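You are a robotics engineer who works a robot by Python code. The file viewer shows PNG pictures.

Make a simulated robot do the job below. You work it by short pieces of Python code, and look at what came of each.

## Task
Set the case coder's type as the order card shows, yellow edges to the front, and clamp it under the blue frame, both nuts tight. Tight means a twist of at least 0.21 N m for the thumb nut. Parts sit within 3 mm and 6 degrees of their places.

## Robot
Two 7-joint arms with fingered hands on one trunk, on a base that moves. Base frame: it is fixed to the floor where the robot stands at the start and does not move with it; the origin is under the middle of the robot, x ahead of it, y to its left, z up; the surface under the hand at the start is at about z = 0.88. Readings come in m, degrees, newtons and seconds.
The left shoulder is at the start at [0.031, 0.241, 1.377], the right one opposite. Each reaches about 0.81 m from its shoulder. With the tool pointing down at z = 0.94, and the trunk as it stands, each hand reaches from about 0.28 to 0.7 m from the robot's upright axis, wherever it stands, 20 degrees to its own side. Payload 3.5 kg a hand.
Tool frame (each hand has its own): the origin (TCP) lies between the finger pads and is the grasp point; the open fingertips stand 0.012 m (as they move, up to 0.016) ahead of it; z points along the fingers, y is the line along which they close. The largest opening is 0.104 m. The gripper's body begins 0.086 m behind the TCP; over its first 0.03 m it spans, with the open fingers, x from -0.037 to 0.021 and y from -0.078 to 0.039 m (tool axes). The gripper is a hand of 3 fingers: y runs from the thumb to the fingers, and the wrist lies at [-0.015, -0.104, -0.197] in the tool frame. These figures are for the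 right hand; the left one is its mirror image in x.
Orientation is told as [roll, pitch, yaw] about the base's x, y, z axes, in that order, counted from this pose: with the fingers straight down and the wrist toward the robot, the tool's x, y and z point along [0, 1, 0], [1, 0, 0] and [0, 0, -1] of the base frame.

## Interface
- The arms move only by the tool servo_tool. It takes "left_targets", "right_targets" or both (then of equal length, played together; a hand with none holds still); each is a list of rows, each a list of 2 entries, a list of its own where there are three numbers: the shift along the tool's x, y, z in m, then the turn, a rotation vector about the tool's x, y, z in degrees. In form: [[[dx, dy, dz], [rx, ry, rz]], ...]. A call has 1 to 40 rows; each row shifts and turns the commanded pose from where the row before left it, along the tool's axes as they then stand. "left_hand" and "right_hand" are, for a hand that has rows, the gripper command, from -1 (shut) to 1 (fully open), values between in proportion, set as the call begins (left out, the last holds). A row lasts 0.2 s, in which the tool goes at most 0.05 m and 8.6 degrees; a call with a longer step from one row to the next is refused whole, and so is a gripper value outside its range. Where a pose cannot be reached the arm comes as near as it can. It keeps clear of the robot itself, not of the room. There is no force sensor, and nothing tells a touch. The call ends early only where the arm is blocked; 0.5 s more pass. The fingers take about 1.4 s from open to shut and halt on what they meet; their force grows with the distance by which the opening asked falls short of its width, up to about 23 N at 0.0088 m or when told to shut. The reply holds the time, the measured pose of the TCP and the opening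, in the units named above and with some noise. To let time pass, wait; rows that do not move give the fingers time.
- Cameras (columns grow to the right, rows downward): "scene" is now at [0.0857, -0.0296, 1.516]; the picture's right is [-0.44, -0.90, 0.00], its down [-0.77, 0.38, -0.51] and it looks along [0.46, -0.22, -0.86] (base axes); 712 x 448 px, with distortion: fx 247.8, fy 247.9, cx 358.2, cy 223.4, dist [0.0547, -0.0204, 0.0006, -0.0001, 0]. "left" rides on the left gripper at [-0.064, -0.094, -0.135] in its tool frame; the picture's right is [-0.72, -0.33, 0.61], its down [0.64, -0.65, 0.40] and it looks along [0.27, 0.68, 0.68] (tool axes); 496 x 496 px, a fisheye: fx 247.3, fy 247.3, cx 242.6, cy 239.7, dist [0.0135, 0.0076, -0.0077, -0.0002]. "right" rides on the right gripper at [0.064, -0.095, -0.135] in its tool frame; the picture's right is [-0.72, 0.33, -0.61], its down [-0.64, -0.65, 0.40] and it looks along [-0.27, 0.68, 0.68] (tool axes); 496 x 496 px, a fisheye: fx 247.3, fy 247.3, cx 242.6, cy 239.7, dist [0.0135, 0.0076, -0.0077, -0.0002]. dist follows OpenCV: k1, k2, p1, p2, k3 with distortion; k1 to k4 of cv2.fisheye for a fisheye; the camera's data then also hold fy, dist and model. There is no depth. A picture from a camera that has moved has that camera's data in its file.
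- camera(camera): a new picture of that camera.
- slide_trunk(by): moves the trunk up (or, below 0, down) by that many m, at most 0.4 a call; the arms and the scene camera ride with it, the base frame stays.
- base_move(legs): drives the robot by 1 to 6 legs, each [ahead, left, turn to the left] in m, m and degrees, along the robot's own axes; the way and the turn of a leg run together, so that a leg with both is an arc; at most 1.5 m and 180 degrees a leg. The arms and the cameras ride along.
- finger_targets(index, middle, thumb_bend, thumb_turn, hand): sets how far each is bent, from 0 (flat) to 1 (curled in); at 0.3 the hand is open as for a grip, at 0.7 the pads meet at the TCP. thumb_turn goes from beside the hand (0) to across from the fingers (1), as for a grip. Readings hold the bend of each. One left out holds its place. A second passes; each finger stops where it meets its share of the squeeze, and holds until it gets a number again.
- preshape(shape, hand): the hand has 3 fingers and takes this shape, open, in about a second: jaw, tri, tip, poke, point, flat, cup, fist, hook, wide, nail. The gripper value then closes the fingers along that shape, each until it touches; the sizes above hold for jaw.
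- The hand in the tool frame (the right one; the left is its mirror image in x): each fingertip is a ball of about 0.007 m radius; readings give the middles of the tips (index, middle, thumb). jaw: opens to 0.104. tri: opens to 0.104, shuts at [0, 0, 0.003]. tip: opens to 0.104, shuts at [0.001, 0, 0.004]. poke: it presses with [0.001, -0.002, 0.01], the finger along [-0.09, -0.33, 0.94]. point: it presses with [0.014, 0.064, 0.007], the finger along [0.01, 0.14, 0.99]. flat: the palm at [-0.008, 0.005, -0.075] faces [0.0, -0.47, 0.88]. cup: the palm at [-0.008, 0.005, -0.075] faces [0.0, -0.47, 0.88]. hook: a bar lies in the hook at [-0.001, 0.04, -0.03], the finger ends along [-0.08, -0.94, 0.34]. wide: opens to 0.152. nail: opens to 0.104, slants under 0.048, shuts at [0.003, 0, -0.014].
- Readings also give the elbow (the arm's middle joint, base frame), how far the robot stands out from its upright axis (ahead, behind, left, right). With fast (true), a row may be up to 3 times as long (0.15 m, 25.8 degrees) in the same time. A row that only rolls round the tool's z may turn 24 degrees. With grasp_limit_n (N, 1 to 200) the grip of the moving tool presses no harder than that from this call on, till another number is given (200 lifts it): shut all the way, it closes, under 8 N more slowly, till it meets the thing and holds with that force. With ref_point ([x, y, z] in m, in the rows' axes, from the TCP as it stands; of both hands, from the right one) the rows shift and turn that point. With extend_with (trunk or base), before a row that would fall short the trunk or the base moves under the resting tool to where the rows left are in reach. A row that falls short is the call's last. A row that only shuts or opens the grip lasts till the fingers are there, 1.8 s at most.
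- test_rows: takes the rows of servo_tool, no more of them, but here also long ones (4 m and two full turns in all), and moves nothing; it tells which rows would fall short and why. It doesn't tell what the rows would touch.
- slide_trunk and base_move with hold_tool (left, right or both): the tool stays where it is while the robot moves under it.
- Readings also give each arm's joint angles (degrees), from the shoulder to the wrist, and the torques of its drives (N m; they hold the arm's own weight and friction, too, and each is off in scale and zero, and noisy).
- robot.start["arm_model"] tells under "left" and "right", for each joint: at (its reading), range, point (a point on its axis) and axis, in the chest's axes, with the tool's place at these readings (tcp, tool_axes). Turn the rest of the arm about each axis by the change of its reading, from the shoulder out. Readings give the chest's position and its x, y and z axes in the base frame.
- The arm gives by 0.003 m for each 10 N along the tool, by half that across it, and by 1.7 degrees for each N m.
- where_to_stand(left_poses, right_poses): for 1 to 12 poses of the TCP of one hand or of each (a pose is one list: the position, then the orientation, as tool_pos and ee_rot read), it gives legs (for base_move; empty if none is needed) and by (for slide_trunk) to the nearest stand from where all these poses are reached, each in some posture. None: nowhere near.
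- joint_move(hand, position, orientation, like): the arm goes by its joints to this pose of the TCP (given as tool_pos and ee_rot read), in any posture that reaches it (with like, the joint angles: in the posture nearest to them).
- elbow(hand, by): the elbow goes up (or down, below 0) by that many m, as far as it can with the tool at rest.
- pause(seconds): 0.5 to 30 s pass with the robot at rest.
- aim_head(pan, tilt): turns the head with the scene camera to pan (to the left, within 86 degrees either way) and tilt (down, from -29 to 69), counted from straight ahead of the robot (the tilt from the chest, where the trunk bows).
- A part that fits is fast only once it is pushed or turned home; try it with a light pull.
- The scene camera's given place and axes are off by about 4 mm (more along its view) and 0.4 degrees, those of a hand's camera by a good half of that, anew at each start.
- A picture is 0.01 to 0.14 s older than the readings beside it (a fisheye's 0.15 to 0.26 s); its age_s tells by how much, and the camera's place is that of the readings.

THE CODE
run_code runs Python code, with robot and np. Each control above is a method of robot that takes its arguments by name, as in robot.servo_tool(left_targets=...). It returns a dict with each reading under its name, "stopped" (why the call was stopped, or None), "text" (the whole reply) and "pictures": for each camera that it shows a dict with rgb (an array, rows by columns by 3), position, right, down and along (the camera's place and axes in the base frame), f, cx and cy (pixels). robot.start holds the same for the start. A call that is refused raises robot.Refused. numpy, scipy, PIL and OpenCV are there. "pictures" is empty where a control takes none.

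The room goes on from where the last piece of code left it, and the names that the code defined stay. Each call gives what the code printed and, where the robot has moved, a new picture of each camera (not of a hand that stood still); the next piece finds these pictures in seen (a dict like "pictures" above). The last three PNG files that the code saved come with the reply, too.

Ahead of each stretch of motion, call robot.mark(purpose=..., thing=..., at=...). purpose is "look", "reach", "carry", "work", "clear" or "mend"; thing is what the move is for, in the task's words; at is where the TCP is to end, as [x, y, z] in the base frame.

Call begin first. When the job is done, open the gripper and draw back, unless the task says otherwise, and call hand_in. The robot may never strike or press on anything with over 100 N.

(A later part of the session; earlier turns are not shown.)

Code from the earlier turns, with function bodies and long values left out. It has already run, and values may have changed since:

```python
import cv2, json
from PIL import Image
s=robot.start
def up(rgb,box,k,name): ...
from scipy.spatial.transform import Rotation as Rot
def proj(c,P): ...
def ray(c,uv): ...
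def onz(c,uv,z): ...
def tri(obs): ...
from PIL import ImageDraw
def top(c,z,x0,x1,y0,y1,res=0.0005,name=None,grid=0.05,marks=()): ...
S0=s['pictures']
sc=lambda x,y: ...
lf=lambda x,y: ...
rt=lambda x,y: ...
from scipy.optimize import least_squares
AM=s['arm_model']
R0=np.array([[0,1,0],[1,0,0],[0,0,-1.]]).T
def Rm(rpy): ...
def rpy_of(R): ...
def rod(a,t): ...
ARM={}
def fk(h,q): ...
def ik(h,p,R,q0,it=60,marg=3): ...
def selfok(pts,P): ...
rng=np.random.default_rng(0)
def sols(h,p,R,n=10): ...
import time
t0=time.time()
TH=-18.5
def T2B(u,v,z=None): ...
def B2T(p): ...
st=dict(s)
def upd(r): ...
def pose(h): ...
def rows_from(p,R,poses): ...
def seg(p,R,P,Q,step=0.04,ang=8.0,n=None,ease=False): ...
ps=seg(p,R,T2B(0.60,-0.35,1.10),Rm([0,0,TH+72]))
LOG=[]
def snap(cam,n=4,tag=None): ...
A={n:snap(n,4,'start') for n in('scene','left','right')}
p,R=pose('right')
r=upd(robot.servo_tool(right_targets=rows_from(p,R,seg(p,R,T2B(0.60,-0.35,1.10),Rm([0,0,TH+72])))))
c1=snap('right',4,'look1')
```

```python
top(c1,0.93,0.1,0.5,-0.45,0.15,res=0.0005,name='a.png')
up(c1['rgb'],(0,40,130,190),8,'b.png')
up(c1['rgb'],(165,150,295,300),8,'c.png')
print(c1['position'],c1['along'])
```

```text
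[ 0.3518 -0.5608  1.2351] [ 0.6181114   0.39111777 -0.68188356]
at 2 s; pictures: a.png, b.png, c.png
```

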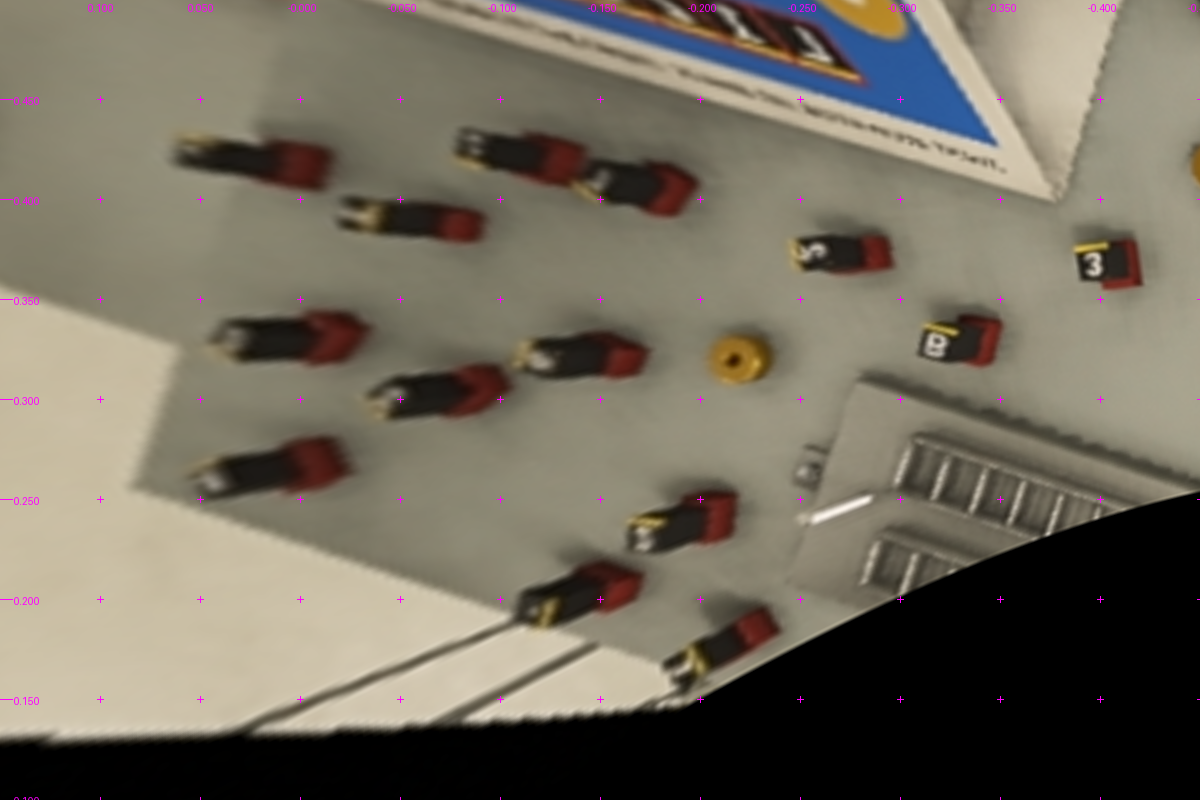

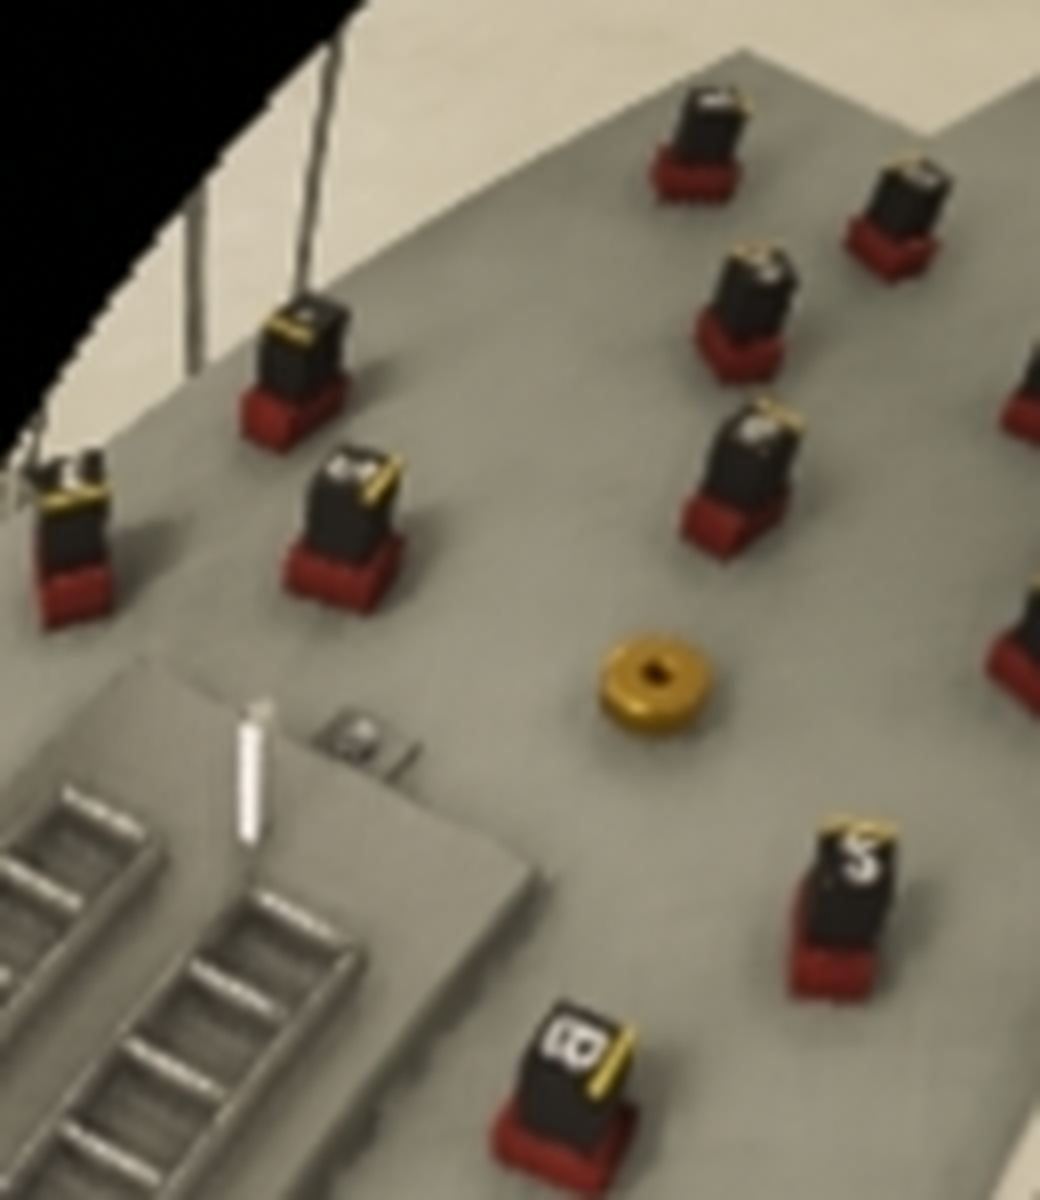

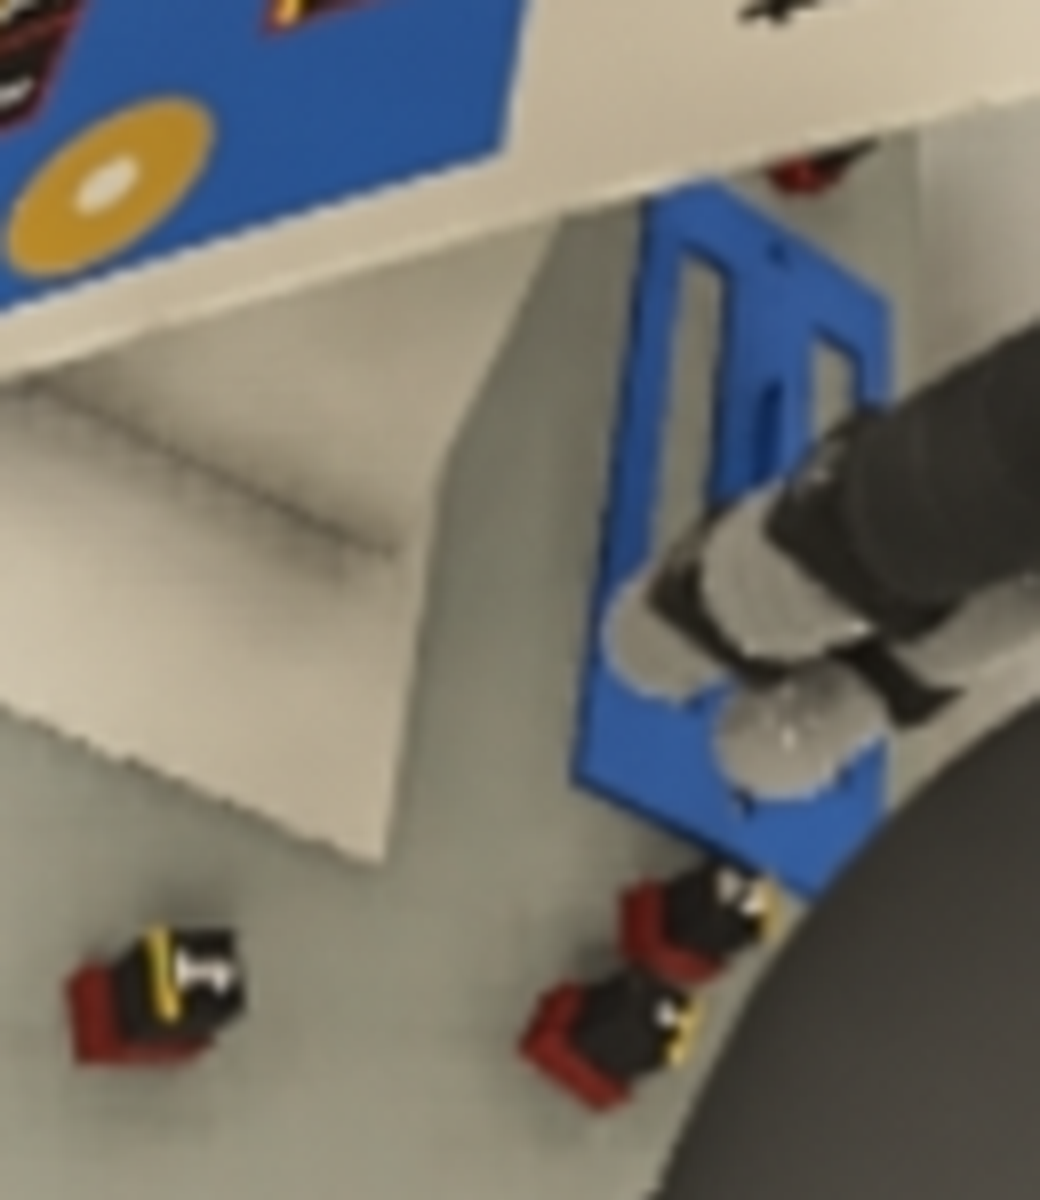

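```python
r=robot.camera(camera='right');print(r['text'],r['taken'])
c2=r['pictures']['right']
for c in (c1,seen['right'],c2): print(c['position'],c['along'],c['right'],c['age_s'])
g=lambda c:cv2.cvtColor(c['rgb'],cv2.COLOR_RGB2GRAY).astype(np.float32)[40:260,20:220]
print(cv2.phaseCorrelate(g(c1),g(c2)),cv2.phaseCorrelate(g(seen['right']),g(c2)), np.abs(g(c1)-g(c2)).mean())
p,R=pose('right');print(R.T@(c2['position']-p),R.T@c2['right'],R.T@c2['down'],R.T@c2['along'])
R_=Rm(s['right_ee_rot']);c=S0['right'];print(R_.T@(c['position']-s['right_tool_pos']),R_.T@c['right'],R_.T@c['down'],R_.T@c['along'])
P,Q,_,_=fk('right',st['right_joint angles']);Cx=np.array(st['chest axes']).T;print(Cx@P+st['chest position'],rpy_of(Cx@Q),p,st['right_ee_rot'])
```

```text
taken 
[ 0.3518 -0.5608  1.2351] [ 0.6181114   0.39111777 -0.68188356] [ 0.77585063 -0.16397911  0.60923448] 0.231
[ 0.3518 -0.5608  1.2351] [ 0.6181  0.3911 -0.6819] [ 0.7758 -0.164   0.6092] 0.231
[ 0.3518 -0.5608  1.2351] [ 0.6181  0.3911 -0.6819] [ 0.7758 -0.164   0.6092] 0.231
((-0.0033747128258738712, 0.4937574762359134), 0.9945260281032986) ((8.287276594387549e-05, 0.49346892935622577), 0.9926186581187778) 1.4101137
[ 0.06345229 -0.09408693 -0.13314198] [-0.71912371  0.32498309 -0.61411184] [-0.64019979 -0.65354198  0.40373724] [-0.2701622   0.68349802  0.67811302]
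[ 0.0646 -0.0946 -0.1347] [-0.719   0.3267 -0.6134] [-0.6412 -0.6524  0.404 ] [-0.2682  0.6839  0.6785]
[ 0.45867865 -0.52246331  1.10170767] [ 0.24624993  0.14989743 53.66794122] [ 0.4578 -0.5225  1.1013] [0.3, 0.2, 53.7]
at 2 s; pictures: none, as the robot has not moved
```

```python
from scipy import ndimage as ndi
def yel(rgb):
    f=rgb.astype(np.float32); return np.minimum(f[...,0],f[...,1]*1.15)-f[...,2]*1.25
def blobs(c,th=28,mn=3):
    y=yel(c['rgb']);L,n=ndi.label(y>th,np.ones((3,3)));o=[]
    for i in range(1,n+1):
        m=L==i
        if m.sum()<mn or m.sum()>1500: continue
        w=np.where(ndi.binary_dilation(m),np.clip(y-th*0.4,0,None),0);cy,cx=ndi.center_of_mass(w);o.append((cx,cy,m.sum()))
    return np.array(o)
V=[A['scene'],A['left'],A['right'],c1]
BL=[blobs(c) for c in V]
def showb(c,b,box,k,name):
    im=Image.fromarray(c['rgb']).crop(box);im=im.resize((int(im.width*k),int(im.height*k)),Image.BICUBIC);d=ImageDraw.Draw(im)
    for i,p in enumerate(b):
        x,y=(p[0]+.5-box[0])*k,(p[1]+.5-box[1])*k;d.ellipse([x-2,y-2,x+2,y+2],outline=(255,0,255));d.text((x+8,y-14),str(i),fill=(0,255,255))
    if name: im.save(name)
    return im
showb(V[0],BL[0],(230,80,500,340),4,'a.png')
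i1=showb(V[1],BL[1],(230,100,496,496),2.5,None);i2=showb(V[2],BL[2],(0,50,266,446),2.5,None)
Image.fromarray(np.hstack([np.array(i1),np.array(i2)])).save('b.png')
showb(V[3],BL[3],(0,30,320,310),4,'c.png')
```

```text
at 2 s; pictures: a.png, b.png, c.png
```

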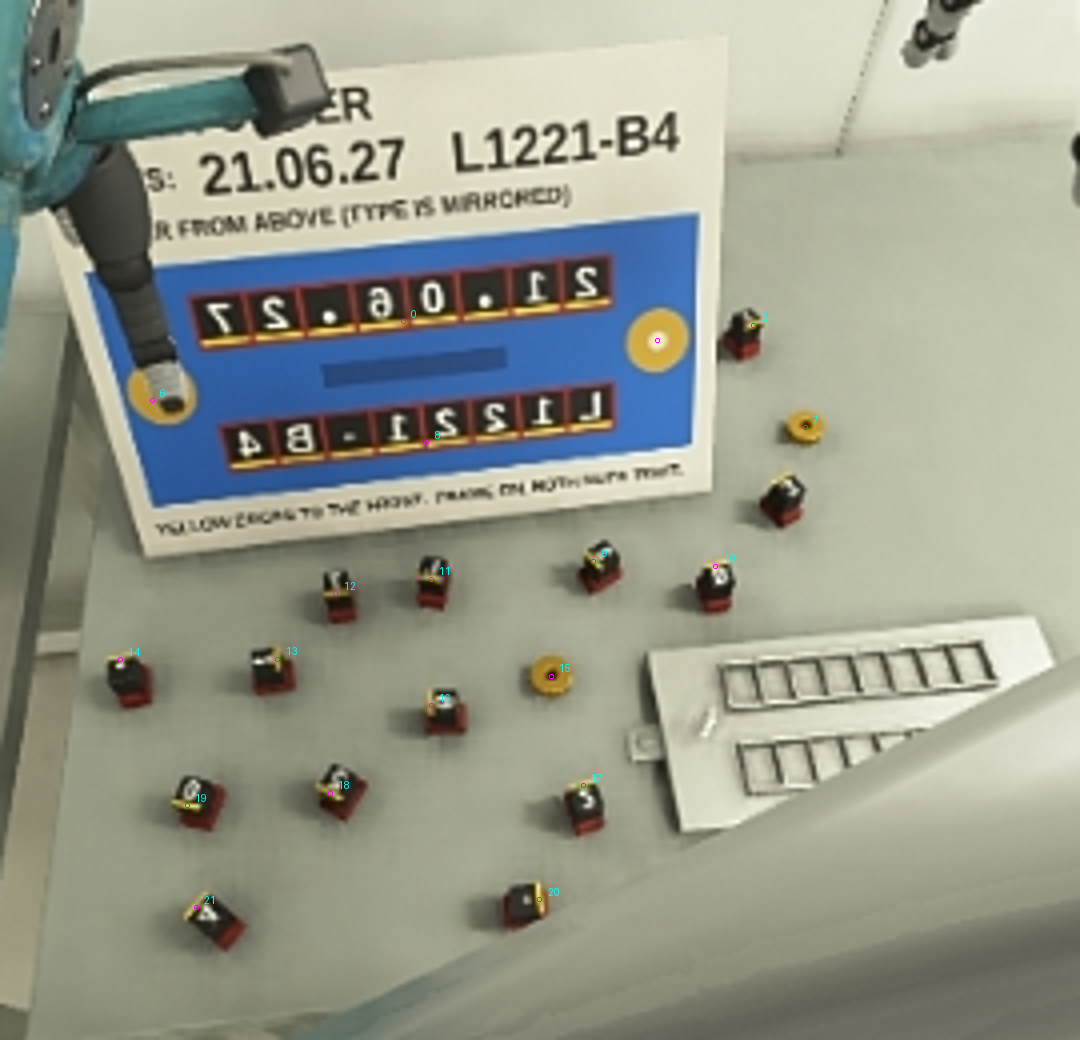

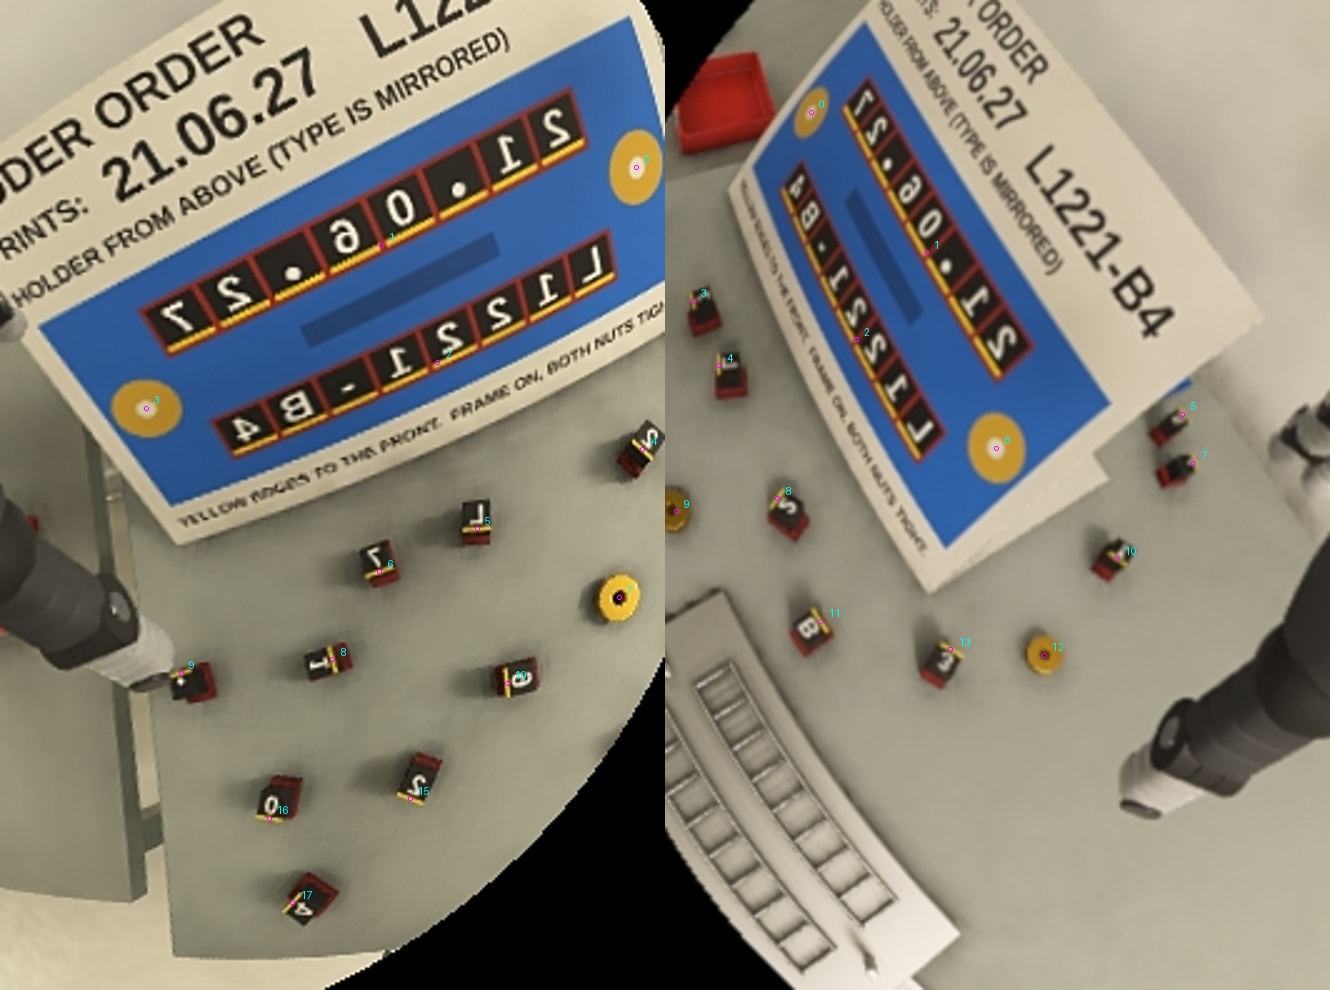

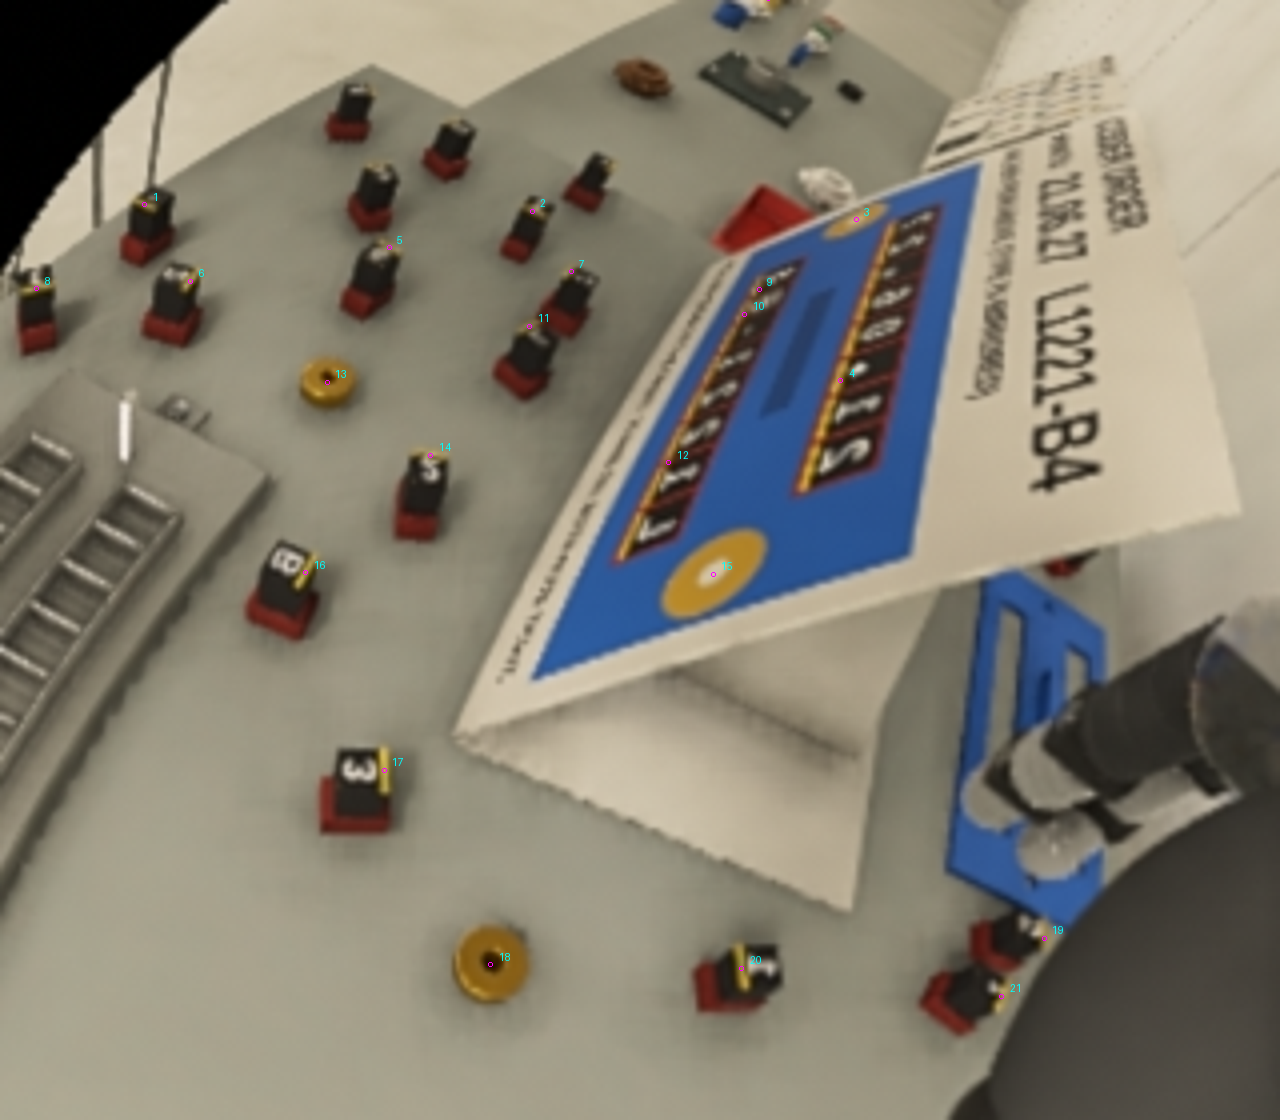

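```python
M={ # name: (scene,left,right,look)
'cardR':(None,0,6,15),'cardL':(None,3,0,3),'1r':(None,None,10,20),'nutA':(15,7,None,13),'nutB':(7,None,12,18),
'2a':(9,4,8,14),'B':(10,None,11,16),'L':(11,5,4,11),'7':(12,6,3,7),'1l':(13,8,None,2),'dot':(14,9,None,None),'6':(16,10,None,5),
'2c':(17,None,None,6),'2b':(18,15,None,None),'0':(19,16,None,None),'dash':(20,None,None,1),'4':(21,17,None,None),'3':(None,None,13,17),'f2':(None,None,5,19),'fdot':(None,None,7,21)}
OB=[]
def near(b,uv):
    i=np.argmin(np.hypot(b[:,0]-uv[0],b[:,1]-uv[1]));return b[i,:2]
for n,ix in M.items():
    for vi,i in enumerate(ix):
        if i is None: continue
        if n=='6' and vi==1: uv=near(BL[1],(230+507/2.5,100+684/2.5))
        else: uv=BL[vi][i,:2]
        OB.append((n,vi,uv))
OB+= [('cardR',0,near(BL[0],(230+657/4,80+341/4))),('1r',0,near(BL[0],(230+752/4,80+325/4))),
 ('TR',0,sc(727,36)[1]),('TR',2,rt(719,471)[1]),('TR',3,(1242/4-.5,30+513/4-.5)),
 ('tc',0,sc(27,1040)[1]),('tc',1,lf(330,1328)[1]),('tc',3,(372/4-.5,30+64/4-.5)),
 ('BR',0,sc(712,490)[1]),('BR',2,rt(317,801)[1]),('BR',3,(453/4-.5,30+738/4-.5)),
 ('foot',2,rt(533,664)[1]),('foot',3,(853/4-.5,30+912/4-.5)),
 ('hTL',0,sc(648,652)[1]),('hTL',2,rt(68,797)[1]),('hTL',3,(270/4-.5,30+474/4-.5))]
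names=sorted({o[0] for o in OB})
def adj(c,d):
    # d: 3 shift, 3 rotvec in camera axes
    Mx=np.array([c['right'],c['down'],c['along']]).T; o=dict(c)
    o['position']=np.asarray(c['position'])+Mx@d[:3]; N=Mx@Rot.from_rotvec(d[3:6]).as_matrix()
    o['right'],o['down'],o['along']=N.T
    return o
P0=np.array([tri([(V[vi],np.array(uv)) for n_,vi,uv in OB if n_==n])[0] for n in names])
def run(grp,sp=1.0,useI=False):
    ng=max(grp)+1
    sig=np.array([[.004]*3+[.007]*3]+[[.0023]*3+[.004]*3]*(ng-1))*sp
    def res(x):
        d=x[:6*ng].reshape(ng,6);P=x[6*ng:].reshape(-1,3);cs=[adj(V[i],d[grp[i]]) for i in range(4)]
        return np.r_[np.concatenate([(proj(cs[vi],P[names.index(n)])-uv)/0.4 for n,vi,uv in OB]),(d/sig).ravel()]
    o=least_squares(res,np.r_[np.zeros(6*ng),P0.ravel()],x_scale=0.002,loss='soft_l1')
    d=o.x[:6*ng].reshape(ng,6);print('rms px',np.sqrt(np.mean((o.fun[:2*len(OB)]*.4)**2)));print(np.c_[d[:,:3]*1e3,np.degrees(d[:,3:])].round(2))
    return o,o.x[6*ng:].reshape(-1,3)
o,P=run([0,1,2,2])
for n,p in zip(names,P): print(n,p.round(4),[(vi,(o.fun[2*i:2*i+2]*.4).round(1).tolist()) for i,(n_,vi,uv) in enumerate(OB) if n_==n])
o2,P2=run([0,1,2,3],3)
```

```text
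rms px 0.4223028158409359
[[ 2.05  2.91 10.48 -0.18 -0.27 -0.  ]
 [ 1.16 -2.26 -1.61  0.06  0.07 -0.17]
 [ 3.06  2.34 -0.17 -0.08  1.1   0.48]]
0 [0.34   0.0665 0.9194] [(0, [-0.2, -0.0]), (1, [0.1, -0.0])]
1l [ 0.408  -0.0136  0.9213] [(0, [0.0, -0.1]), (1, [0.1, 0.4]), (3, [0.6, 0.2])]
1r [ 0.5226 -0.4514  0.92  ] [(2, [0.2, -0.6]), (3, [-0.4, 0.1]), (0, [0.0, 0.0])]
2a [ 0.3857 -0.2343  0.9195] [(0, [-0.1, -0.4]), (1, [-0.3, -0.1]), (2, [-0.2, 0.7]), (3, [-0.0, -0.1])]
2b [ 0.3096 -0.0128  0.9185] [(0, [-0.1, 0.0]), (1, [0.1, -0.0])]
2c [ 0.2469 -0.1536  0.9166] [(0, [0.1, 0.1]), (3, [0.1, -0.0])]
3 [ 0.3869 -0.3873  0.9154] [(2, [0.1, -0.4]), (3, [-0.4, 0.0])]
4 [0.2807 0.0784 0.9173] [(0, [0.0, 0.0]), (1, [-0.0, 0.0])]
6 [ 0.3359 -0.091   0.9189] [(0, [0.1, -0.3]), (1, [0.0, 0.3]), (3, [0.1, 0.2])]
7 [ 0.4372 -0.0651  0.9218] [(0, [0.1, -0.2]), (1, [-0.1, -0.1]), (2, [-2.2, 0.1]), (3, [0.1, 0.1])]
B [ 0.3456 -0.3085  0.9163] [(0, [-0.1, 0.1]), (2, [0.1, 0.2]), (3, [0.1, -0.1])]
BR [ 0.417  -0.3533  0.889 ] [(0, [-0.4, 0.0]), (2, [0.2, 0.3]), (3, [0.1, -0.1])]
L [ 0.4204 -0.1263  0.921 ] [(0, [-0.4, -0.2]), (1, [0.2, -0.1]), (2, [-1.6, 0.0]), (3, [0.1, 0.3])]
TR [ 0.558  -0.3998  1.1489] [(0, [0.2, -0.1]), (2, [0.1, -0.3]), (3, [-0.2, 0.1])]
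cardL [ 0.5853 -0.0124  0.9977] [(1, [0.2, -0.0]), (2, [-2.5, -0.6]), (3, [0.3, 0.7])]
cardR [ 0.4851 -0.3322  0.9932] [(1, [0.1, -0.1]), (2, [-0.2, -0.0]), (3, [0.1, 0.1]), (0, [0.0, 0.2])]
dash [ 0.1988 -0.0998  0.9164] [(0, [-0.0, -0.0]), (3, [-0.0, -0.0])]
dot [0.4539 0.0778 0.9167] [(0, [0.3, 0.1]), (1, [-0.2, -0.0])]
f2 [ 0.6836 -0.4302  0.9237] [(2, [-0.2, 0.2]), (3, [0.2, -0.0])]
fdot [ 0.6411 -0.4623  0.931 ] [(2, [0.2, -0.2]), (3, [-0.2, 0.0])]
foot [ 0.5951 -0.4129  0.8952] [(2, [0.2, -0.2]), (3, [-0.2, 0.0])]
hTL [ 0.3175 -0.2406  0.8935] [(0, [-0.5, 0.2]), (2, [0.3, 1.6]), (3, [0.2, -0.3])]
nutA [ 0.3291 -0.175   0.8933] [(0, [0.3, 0.2]), (1, [-0.1, -0.1]), (3, [0.1, -0.1])]
nutB [ 0.4327 -0.4474  0.8938] [(0, [-0.1, 0.1]), (2, [0.3, -0.7]), (3, [-0.5, 0.0])]
tc [0.262  0.1876 0.8877] [(0, [0.3, 0.4]), (1, [-0.0, -0.1]), (3, [0.9, -0.1])]
rms px 0.1635197568571963
[[-1.87  3.38  6.93 -0.71 -0.23 -0.22]
 [-1.07  4.2  -1.41 -0.1   0.02 -0.2 ]
 [ 5.68  1.9   0.95  0.16 -0.14 -0.13]
 [ 1.64 -1.38  1.07 -0.45  0.52  0.77]]
at 2 s; pictures: none, as the robot has not moved
```

```python
r=upd(robot.pause(seconds=0.5));print(st['clock'],st['right_tool_pos'],st['right_ee_rot'])
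c1b=snap('right',4,'look1b');print(c1b['position'],c1b['along'],c1b['age_s'])
print(cv2.phaseCorrelate(g(c1),g(c1b)),cv2.phaseCorrelate(g(c1),g(c1)))
```

```text
2.4 [0.4578, -0.5222, 1.1017] [0.0, 0.1, 53.5]
[ 0.3507 -0.5609  1.2359] [ 0.6210915   0.39013011 -0.67973807] 0.239
((0.6011461992895164, 0.3518790005282), 0.4498252993689643) ((0.0, 0.5), 1.0)
at 2 s; pictures: scene
```

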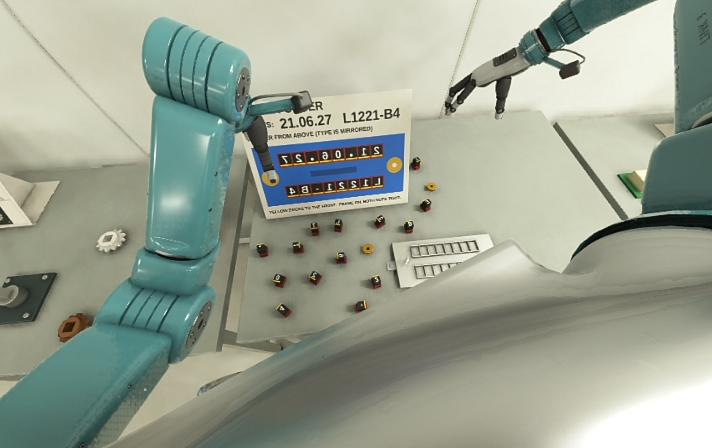

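```python
G=lambda c:cv2.cvtColor(c['rgb'],cv2.COLOR_RGB2GRAY)
idx=[i for i,o_ in enumerate(OB) if o_[1]==3]
p0=np.array([OB[i][2] for i in idx],np.float32).reshape(-1,1,2)
p1,ok,_=cv2.calcOpticalFlowPyrLK(G(c1),G(c1b),p0,None,winSize=(11,11),maxLevel=2)
print((p1-p0).reshape(-1,2).round(1).tolist())
for i,q in zip(idx,p1.reshape(-1,2)): OB[i]=(OB[i][0],3,q.astype(float))
V[3]=c1b
o,P=run([0,1,2,2])
for n,p in zip(names,P): print(n,p.round(4),[(vi,(o.fun[2*i:2*i+2]*.4).round(1).tolist()) for i,(n_,vi,uv) in enumerate(OB) if n_==n])
o2,P2=run([0,1,2,3],1)
```

```text
[[1.2000000476837158, -1.0], [3.299999952316284, 1.2000000476837158], [-0.6000000238418579, -0.6000000238418579], [3.0999999046325684, -1.899999976158142], [-0.8999999761581421, -2.0], [2.0999999046325684, -1.7999999523162842], [1.7000000476837158, -2.799999952316284], [3.0, -0.5], [3.0999999046325684, 0.10000000149011612], [3.5999999046325684, -0.20000000298023224], [3.5999999046325684, -1.100000023841858], [3.5, -2.299999952316284], [4.300000190734863, -2.200000047683716], [0.30000001192092896, -3.0], [-0.20000000298023224, 1.0], [-0.30000001192092896, 0.8999999761581421], [1.100000023841858, -0.10000000149011612], [4.5, -0.30000001192092896], [0.699999988079071, -1.899999976158142], [0.0, 0.0], [2.299999952316284, -2.299999952316284]]
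rms px 0.19312142404155955
[[-1.9   0.11 11.26 -0.58 -0.12 -0.02]
 [ 0.15  0.23 -1.16  0.06  0.12 -0.02]
 [ 5.82 -1.11  2.47 -0.09 -0.02 -0.08]]
0 [0.3391 0.0687 0.921 ] [(0, [-0.2, -0.0]), (1, [0.1, -0.0])]
1l [ 0.407  -0.0111  0.9216] [(0, [-0.0, -0.1]), (1, [0.1, 0.2]), (3, [0.2, 0.1])]
1r [ 0.5203 -0.4466  0.9185] [(2, [0.3, 0.2]), (3, [0.1, -0.2]), (0, [-0.2, 0.4])]
2a [ 0.3833 -0.2305  0.9213] [(0, [-0.0, -0.2]), (1, [0.0, 0.1]), (2, [0.0, -0.1]), (3, [-0.1, 0.1])]
2b [ 0.3086 -0.0102  0.9202] [(0, [-0.1, 0.0]), (1, [0.1, -0.0])]
2c [ 0.2459 -0.1498  0.9206] [(0, [-0.0, -0.0]), (3, [-0.1, 0.0])]
3 [ 0.3835 -0.3836  0.921 ] [(2, [-0.0, 0.0]), (3, [0.0, -0.0])]
4 [0.2801 0.0806 0.9189] [(0, [0.1, 0.0]), (1, [-0.0, 0.0])]
6 [ 0.335  -0.088   0.9212] [(0, [-0.0, -0.5]), (1, [-0.0, 0.1]), (3, [-0.2, 0.1])]
7 [ 0.4358 -0.0623  0.921 ] [(0, [0.2, 0.0]), (1, [-0.1, -0.1]), (2, [-0.0, -0.2]), (3, [-0.3, 0.0])]
B [ 0.3429 -0.3051  0.9203] [(0, [0.4, -0.1]), (2, [-0.3, -0.2]), (3, [0.0, 0.2])]
BR [ 0.4137 -0.3493  0.891 ] [(0, [-0.1, 0.1]), (2, [0.0, 0.5]), (3, [0.3, -0.1])]
L [ 0.4186 -0.1234  0.9214] [(0, [-0.3, -0.0]), (1, [0.2, -0.0]), (2, [0.0, -0.5]), (3, [-0.4, 0.2])]
TR [ 0.557  -0.395   1.1483] [(0, [-0.0, -0.2]), (2, [0.3, -0.2]), (3, [-0.7, 0.1])]
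cardL [ 0.5848 -0.0096  0.9959] [(1, [0.1, 0.1]), (2, [0.1, -0.4]), (3, [-0.1, 0.2])]
cardR [ 0.4828 -0.3281  0.9939] [(1, [-0.1, -0.2]), (2, [-0.2, 0.1]), (3, [0.1, -0.0]), (0, [0.1, 0.2])]
dash [ 0.1985 -0.0963  0.9206] [(0, [-0.3, -0.2]), (3, [-0.4, -0.0])]
dot [0.4525 0.0799 0.9175] [(0, [0.3, 0.1]), (1, [-0.2, -0.0])]
f2 [ 0.6896 -0.4232  0.9116] [(2, [-0.2, 0.2]), (3, [0.2, -0.0])]
fdot [ 0.6462 -0.4564  0.9201] [(2, [0.1, -0.1]), (3, [-0.1, 0.0])]
foot [ 0.5961 -0.4065  0.8878] [(2, [0.1, -0.1]), (3, [-0.1, 0.0])]
hTL [ 0.3152 -0.237   0.8968] [(0, [-0.2, 0.2]), (2, [0.2, 0.5]), (3, [0.2, -0.3])]
nutA [ 0.3277 -0.1712  0.8962] [(0, [0.2, 0.1]), (1, [-0.1, -0.0]), (3, [0.1, -0.0])]
nutB [ 0.4293 -0.4428  0.8952] [(0, [0.2, 0.2]), (2, [-0.0, 0.1]), (3, [0.2, -0.1])]
tc [0.2617 0.1898 0.8888] [(0, [0.2, 0.3]), (1, [-0.0, -0.2]), (3, [0.2, -0.2])]
rms px 0.17466326406947572
[[-2.18  2.07  8.05 -0.75 -0.15  0.03]
 [-0.14  2.86 -1.73  0.01  0.11  0.09]
 [ 3.72  1.08 -0.5  -0.08  0.05  0.04]
 [ 1.85 -0.14  2.07  0.05  0.11 -0.06]]
at 2 s; pictures: none, as the robot has not moved
```

```python
D0=o.x[:18].reshape(3,6); CAL={'scene':D0[0].copy(),'left':D0[1].copy(),'right':D0[2].copy()}
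def cal(c): return adj(c,CAL[c['cam']])
PT=dict(zip(names,P))
ZT=0.885
# piece axes: +x toward the yellow edge, z up. dims: base depth, base width, base height, stem depth, stem width, top height, bar depth
DIM=np.array([0.024,0.019,0.010,0.018,0.015,0.035,0.0028])
def boxfaces(x0,x1,y0,y1,z0,z1):
    return [(np.array([[x1,y0,z0],[x1,y1,z0],[x1,y1,z1],[x1,y0,z1]]),(1,0,0)),(np.array([[x0,y0,z0],[x0,y1,z0],[x0,y1,z1],[x0,y0,z1]]),(-1,0,0)),
            (np.array([[x0,y1,z0],[x1,y1,z0],[x1,y1,z1],[x0,y1,z1]]),(0,1,0)),(np.array([[x0,y0,z0],[x1,y0,z0],[x1,y0,z1],[x0,y0,z1]]),(0,-1,0)),
            (np.array([[x0,y0,z1],[x1,y0,z1],[x1,y1,z1],[x0,y1,z1]]),(0,0,1))]
def pfaces(D):
    f=boxfaces(-D[0]/2,D[0]/2,-D[1]/2,D[1]/2,0,D[2])+boxfaces(-D[3]/2,D[3]/2,-D[4]/2,D[4]/2,D[2],D[5])
    f.append((np.array([[D[3]/2-D[6],-D[4]/2,D[5]],[D[3]/2,-D[4]/2,D[5]],[D[3]/2,D[4]/2,D[5]],[D[3]/2-D[6],D[4]/2,D[5]]]),(0,0,1)))
    return f
def Rz(a): return Rot.from_euler('z',a,degrees=True).as_matrix()
def polycov(uv,X,Y,sig):
    # soft coverage of a convex polygon
    from scipy.special import ndtr
    e=np.roll(uv,-1,0)-uv;ar=np.sum(uv[:,0]*np.roll(uv[:,1],-1)-uv[:,1]*np.roll(uv[:,0],-1));sg=np.sign(ar)
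    n=np.stack([-e[:,1],e[:,0]],1)*sg/(np.linalg.norm(e,axis=1)[:,None]+1e-9)
    d=[ndtr(((X-uv[i,0])*n[i,0]+(Y-uv[i,1])*n[i,1])/sig) for i in range(4)]
    return np.clip(d[0]+d[2]-1,0,1)*np.clip(d[1]+d[3]-1,0,1)
def layers(c,p,R,D,X,Y,sig):
    F=pfaces(D);cov=np.zeros((len(F),)+X.shape);cp=np.asarray(c['position'])
    W=np.array([f[0] for f in F])@R.T+p;UV=proj(c,W)
    for i,(v,n) in enumerate(F):
        if (R@n)@(cp-W[i,0])>0: cov[i]=polycov(UV[i],X,Y,sig)
    stem=np.clip(cov[5:10].sum(0),0,1)
    cov[4]=np.clip(cov[4]-np.minimum(stem,cov[4]),0,1);cov[:4]*=(1-stem);cov[9]=np.clip(cov[9]-cov[10],0,1)
    return cov
def roi(c,p,R,D,m=4):
    W=np.concatenate([f[0] for f in pfaces(D)])@R.T+p;uv=proj(c,W)
    x0,y0=np.maximum(np.floor(uv.min(0)-m),0).astype(int);x1,y1=np.minimum(np.ceil(uv.max(0)+m+1),c['rgb'].shape[1::-1]).astype(int)
    Y,X=np.mgrid[y0:y1,x0:x1].astype(float)
    hull=cv2.convexHull((uv-[x0,y0]).astype(np.float32)).astype(np.int32);mk=np.zeros(X.shape,np.uint8);cv2.fillConvexPoly(mk,hull,1)
    mk=ndi.distance_transform_edt(1-mk)<=m
    # glyph area is ignored
    gl=np.array([[-D[3]/2+.0012,-D[4]/2+.0022,D[5]],[D[3]/2-D[6]-.0008,-D[4]/2+.0022,D[5]],[D[3]/2-D[6]-.0008,D[4]/2-.0022,D[5]],[-D[3]/2+.0012,D[4]/2-.0022,D[5]]])@R.T+p
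    w=mk*(1-np.clip(polycov(proj(c,gl),X,Y,0.6)*1.8,0,1))
    I=c['rgb'][y0:y1,x0:x1].astype(float)
    if 'occ' in c: w=w*(~c['occ'][y0:y1,x0:x1])
    if c['model']=='fisheye': w=w*(np.hypot(X-c['cx'],Y-c['cy'])<262)
    return X,Y,I,w
PRI=np.array([[105,28,22]]*5+[[38,36,30]]*5+[[215,180,60]],float)
def pres(c,p,R,D,ro,sig,ret=False):
    X,Y,I,w=ro;cov=layers(c,p,R,D,X,Y,sig);bg=np.clip(1-cov.sum(0),0,1)
    xx=(X-X.mean())/X.shape[1];yy=(Y-Y.mean())/X.shape[0]
    B=np.concatenate([cov,[bg,bg*xx,bg*yy]]).reshape(14,-1).T;ww=w.ravel()[:,None]
    lam=np.r_[[1.2]*11,0.01,0.3,0.3];Aa=np.vstack([B*ww,np.diag(lam)]);bb=np.vstack([I.reshape(-1,3)*ww,np.vstack([PRI,[[140,140,120]],np.zeros((2,3))])*lam[:,None]])
    C=np.linalg.solve(Aa.T@Aa,Aa.T@bb)
    if ret: return (B@C).reshape(I.shape)
    return (Aa@C-bb).ravel()
SIG={'scene':0.65,'left':0.6,'right':0.85}
def fitp(cs,x,freez=False,D=None,it=3):
    D=DIM if D is None else D;x=np.array(x,float)
    for k in range(it):
        ros=[roi(c,x[:3],Rz(x[3]),D) for c in cs];ex=[2.0,1.3,1,1][k+max(0,3-it)]
        def f(d):
            p=x[:3]+np.r_[d[:2],d[3] if freez else 0]*1e-3
            return np.concatenate([pres(c,p,Rz(x[3]+d[2]*5),D,ro,SIG[c['cam']]*ex) for c,ro in zip(cs,ros)])
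        o_=least_squares(f,np.zeros(4 if freez else 3),loss='soft_l1',f_scale=12,diff_step=None,max_nfev=15);d=o_.x
        x=x+np.r_[d[:2]*1e-3,d[3]*1e-3 if freez else 0,d[2]*5]
    return x,np.sqrt(np.mean(o_.fun**2))
def overlay(c,p,R,D=None,size=220,m=6):
    D=DIM if D is None else D
    F=pfaces(D);W=np.array([f[0] for f in F])@R.T+p;UV=proj(c,W);lo=UV.reshape(-1,2).min(0);hi=UV.reshape(-1,2).max(0);ce=(lo+hi)/2;hs=(hi-lo).max()/2+m;k=size/2/hs
    Mx=np.array([[k,0,size/2-ce[0]*k],[0,k,size/2-ce[1]*k]]);im=cv2.warpAffine(c['rgb'],Mx,(size,size),flags=cv2.INTER_CUBIC)
    for i,(v,n) in enumerate(F):
        if (R@n)@(c['position']-W[i,0])>0: cv2.polylines(im,[((UV[i]@Mx[:,:2].T+Mx[:,2])*16).astype(np.int32)],True,(0,255,255),1,cv2.LINE_AA,4)
    return im
def mosaic(ims,nc,name):
    ims=list(ims)
    while len(ims)%nc: ims.append(np.zeros_like(ims[0]))
    Image.fromarray(np.vstack([np.hstack(ims[i:i+nc]) for i in range(0,len(ims),nc)])).save(name)
YD={'dot':0,'1l':-100,'7':175,'L':145,'2a':95,'0':140,'2b':130,'6':65,'4':30,'2c':0,'dash':-100,'B':-15,'3':0,'1r':180,'f2':-20,'fdot':-50}
VC=[cal(c) for c in V];PC={};ims=[]
for n,a in YD.items():
    b=PT[n]; x=np.r_[b[:2]-0.0076*np.array([np.cos(np.radians(a)),np.sin(np.radians(a))]),ZT,a]
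    vs=sorted({vi for n_,vi,_ in OB if n_==n})
    if n=='f2': x[:2]=onz(VC[2],BL[2][5,:2],0.92)[:2]-0.0076*np.array([np.cos(np.radians(a)),np.sin(np.radians(a))])
    PC[n],e=fitp([VC[i] for i in vs],x);print(n,PC[n].round(4),B2T(PC[n][:2]).round(3),round(e,1))
    ims+=[overlay(VC[i],PC[n][:3],Rz(PC[n][3]),size=170) for i in vs]
mosaic(ims,8,'a.png')
```

```text
dot [  0.4447   0.0823   0.885  -15.7642] [0.396 0.219] 13.7
1l [ 4.099000e-01 -3.500000e-03  8.850000e-01 -1.062888e+02] [0.39  0.127] 8.6
7 [ 4.434000e-01 -6.350000e-02  8.850000e-01  1.626262e+02] [0.441 0.08 ] 9.9
L [ 4.255000e-01 -1.271000e-01  8.850000e-01  1.431425e+02] [0.444 0.015] 10.8
2a [ 0.3852 -0.2382  0.885  97.8959] [ 0.441 -0.104] 12.7
0 [3.46000e-01 6.54000e-02 8.85000e-01 1.44527e+02] [0.307 0.172] 11.4
2b [ 3.134000e-01 -1.590000e-02  8.850000e-01  1.279184e+02] [0.302 0.084] 12.2
6 [ 0.3318 -0.0948  0.885  64.6186] [0.345 0.015] 14.3
4 [ 0.2734  0.0771  0.885  26.9168] [0.235 0.16 ] 11.4
2c [ 0.2386 -0.1467  0.885  -6.4448] [ 0.273 -0.063] 17.1
dash [ 2.010000e-01 -8.740000e-02  8.850000e-01 -1.093977e+02] [ 0.218 -0.019] 15.8
B [  0.3357  -0.3012   0.885  -17.9677] [ 0.414 -0.179] 12.8
3 [ 0.376  -0.3841  0.885   9.2059] [ 0.478 -0.245] 12.4
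1r [  0.5274  -0.4458   0.885  183.8123] [ 0.642 -0.255] 13.8
f2 [  0.6759  -0.4214   0.885  -17.816 ] [ 0.775 -0.185] 14.7
fdot [  0.6418  -0.451    0.885  -38.9942] [ 0.752 -0.224] 10.8
at 2 s; pictures: a.png
```

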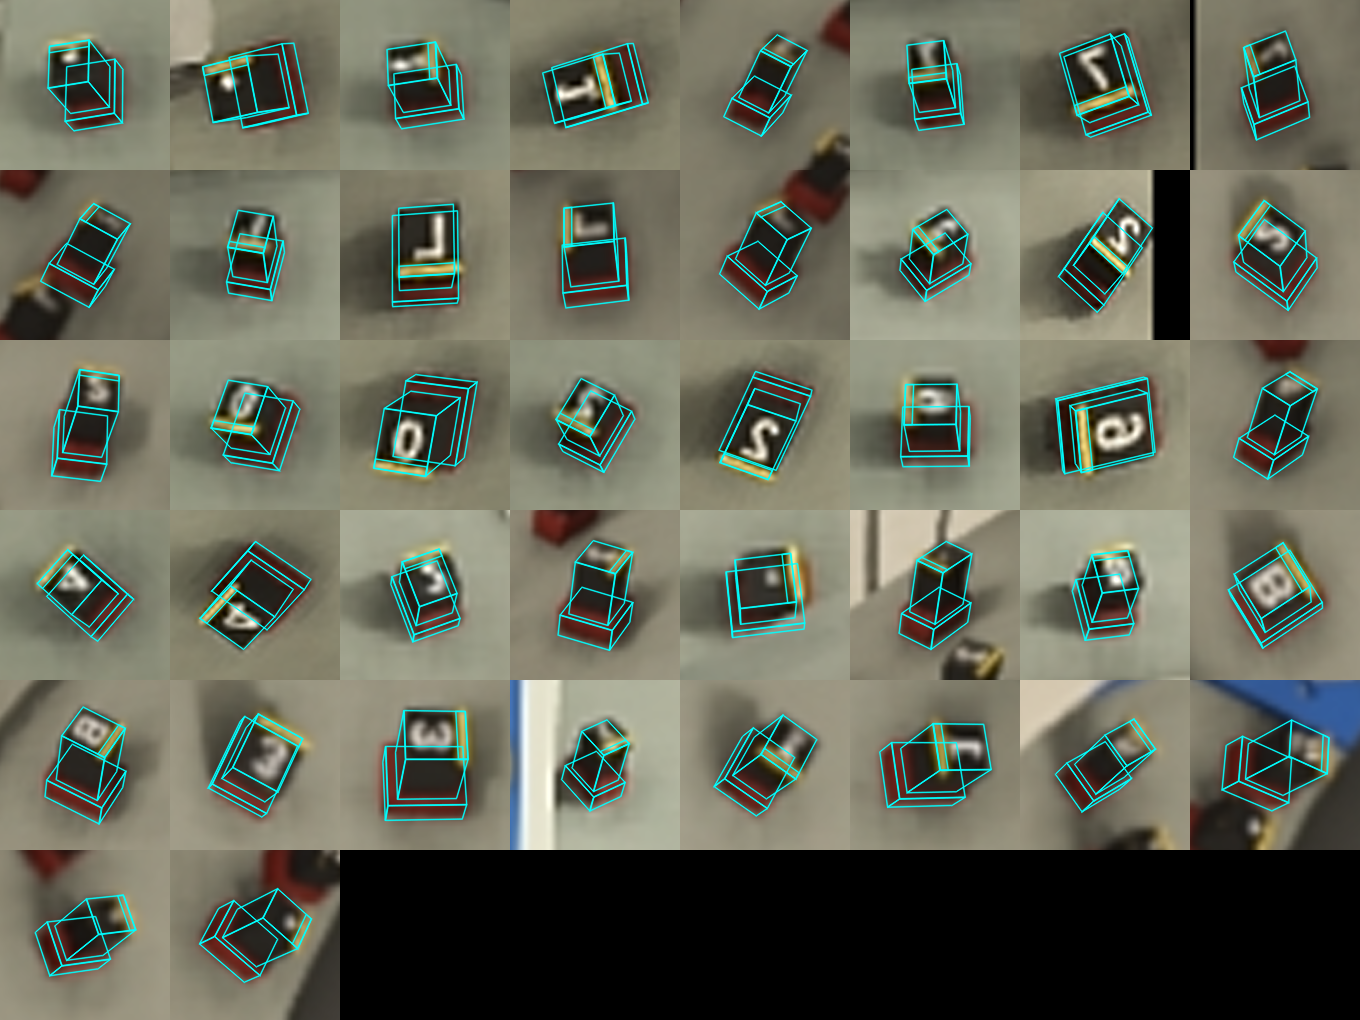

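```python
def fitdims(items,D,nit=3,free=None):
    # items: [cam, x]; each view has its own x,y,yaw
    D=D.copy();n=len(items);free=list(range(7)) if free is None else free
    for k in range(nit):
        Js=[];rs=[];H=np.zeros((len(free),)*2);gq=np.zeros(len(free));back=[]
        for c,x in items:
            ro=roi(c,x[:3],Rz(x[3]),D);sg=SIG[c['cam']]
            def f(dd,dx):
                DD=D.copy();DD[free]+=dd*1e-3;return pres(c,x[:3]+np.r_[dx[:2],0]*1e-3,Rz(x[3]+dx[2]*5),DD,ro,sg)
            z=np.zeros(len(free));r0=f(z,np.zeros(3));w=1/(1+(r0/12)**2)**.25
            Jd=np.stack([(f(e*.05,np.zeros(3))-r0)/.05 for e in np.eye(len(free))],1)*w[:,None];Jx=np.stack([(f(z,e*.05)-r0)/.05 for e in np.eye(3)],1)*w[:,None];r=r0*w
            Pi=np.linalg.pinv(Jx);Jr=Jd-Jx@(Pi@Jd);H+=Jr.T@Jr;gq+=Jr.T@r;back.append((Pi@Jd,Pi@r));rs.append(np.sqrt(np.mean(r0**2)))
        dd=-np.linalg.solve(H,gq);D[free]+=dd*1e-3
        for (c,x),(a,b) in zip(items,back):
            dx=-(a@dd+b);x[:2]+=dx[:2]*1e-3;x[3]+=dx[2]*5
    print((D*1e3).round(2),np.mean(rs));return D
items=[[VC[vi],PC[n].copy()] for n,vi,_ in OB if n in PC and vi>0 and n not in('f2','fdot','dot') and not(n=='2a' and vi==1) and not (n=='7' and vi>1)]
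DIM=fitdims(items,DIM,5)
for sg in [0.6,0.8,1.0,1.2]:
    print(sg,[np.mean([np.sqrt(np.mean(pres(c,x[:3],Rz(x[3]),DIM,roi(c,x[:3],Rz(x[3]),DIM),sg)**2)) for c,x in items if c['cam']==h]).round(2) for h in('left','right')])
def topT(c,z,u0,u1,v0,v1,res=0.00025,grid=0.02,marks=(),name=None):
    us=np.arange(u1,u0,-res);vs=np.arange(v1,v0,-res);U,Vv=np.meshgrid(us,vs,indexing='ij');xy=T2B(U,Vv)
    uv=proj(c,np.stack([xy[0],xy[1],np.full(U.shape,z)],-1)).astype(np.float32)
    I=Image.fromarray(cv2.remap(c['rgb'],uv[...,0],uv[...,1],cv2.INTER_CUBIC));d=ImageDraw.Draw(I)
    if grid:
        for x in np.arange(np.ceil(u0/grid)*grid,u1,grid): r=(u1-x)/res;d.line([(0,r),(8,r)],fill=(255,0,255));d.text((10,r-5),'%.3f'%x,fill=(255,0,255))
        for y in np.arange(np.ceil(v0/grid)*grid,v1,grid): q=(v1-y)/res;d.line([(q,0),(q,8)],fill=(255,0,255));d.text((q-14,10),'%.3f'%y,fill=(255,0,255))
    for m in marks:
        m=np.atleast_2d(m);pts=[((v1-p[1])/res,(u1-p[0])/res) for p in m]
        if len(pts)==1: q,r=pts[0];d.ellipse([q-3,r-3,q+3,r+3],outline=(0,255,255))
        else: d.line(pts+[pts[0]],fill=(0,255,255))
    if name: I.save(name)
    return np.array(I)
mosaic([topT(VC[i],0.90,0.22,0.39,-0.43,-0.10) for i in (0,2)],1,'a.png')
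topT(VC[3],0.89,0.60,0.90,-0.30,0.16,res=0.0004,name='b.png');
```

```text
[26.19 19.34 12.09 17.4  16.82 33.69  2.42] 9.931948329277128
0.6 [np.float64(11.15), np.float64(9.2)]
0.8 [np.float64(11.69), np.float64(9.24)]
1.0 [np.float64(12.4), np.float64(9.57)]
1.2 [np.float64(13.12), np.float64(10.03)]
at 2 s; pictures: a.png, b.png
```

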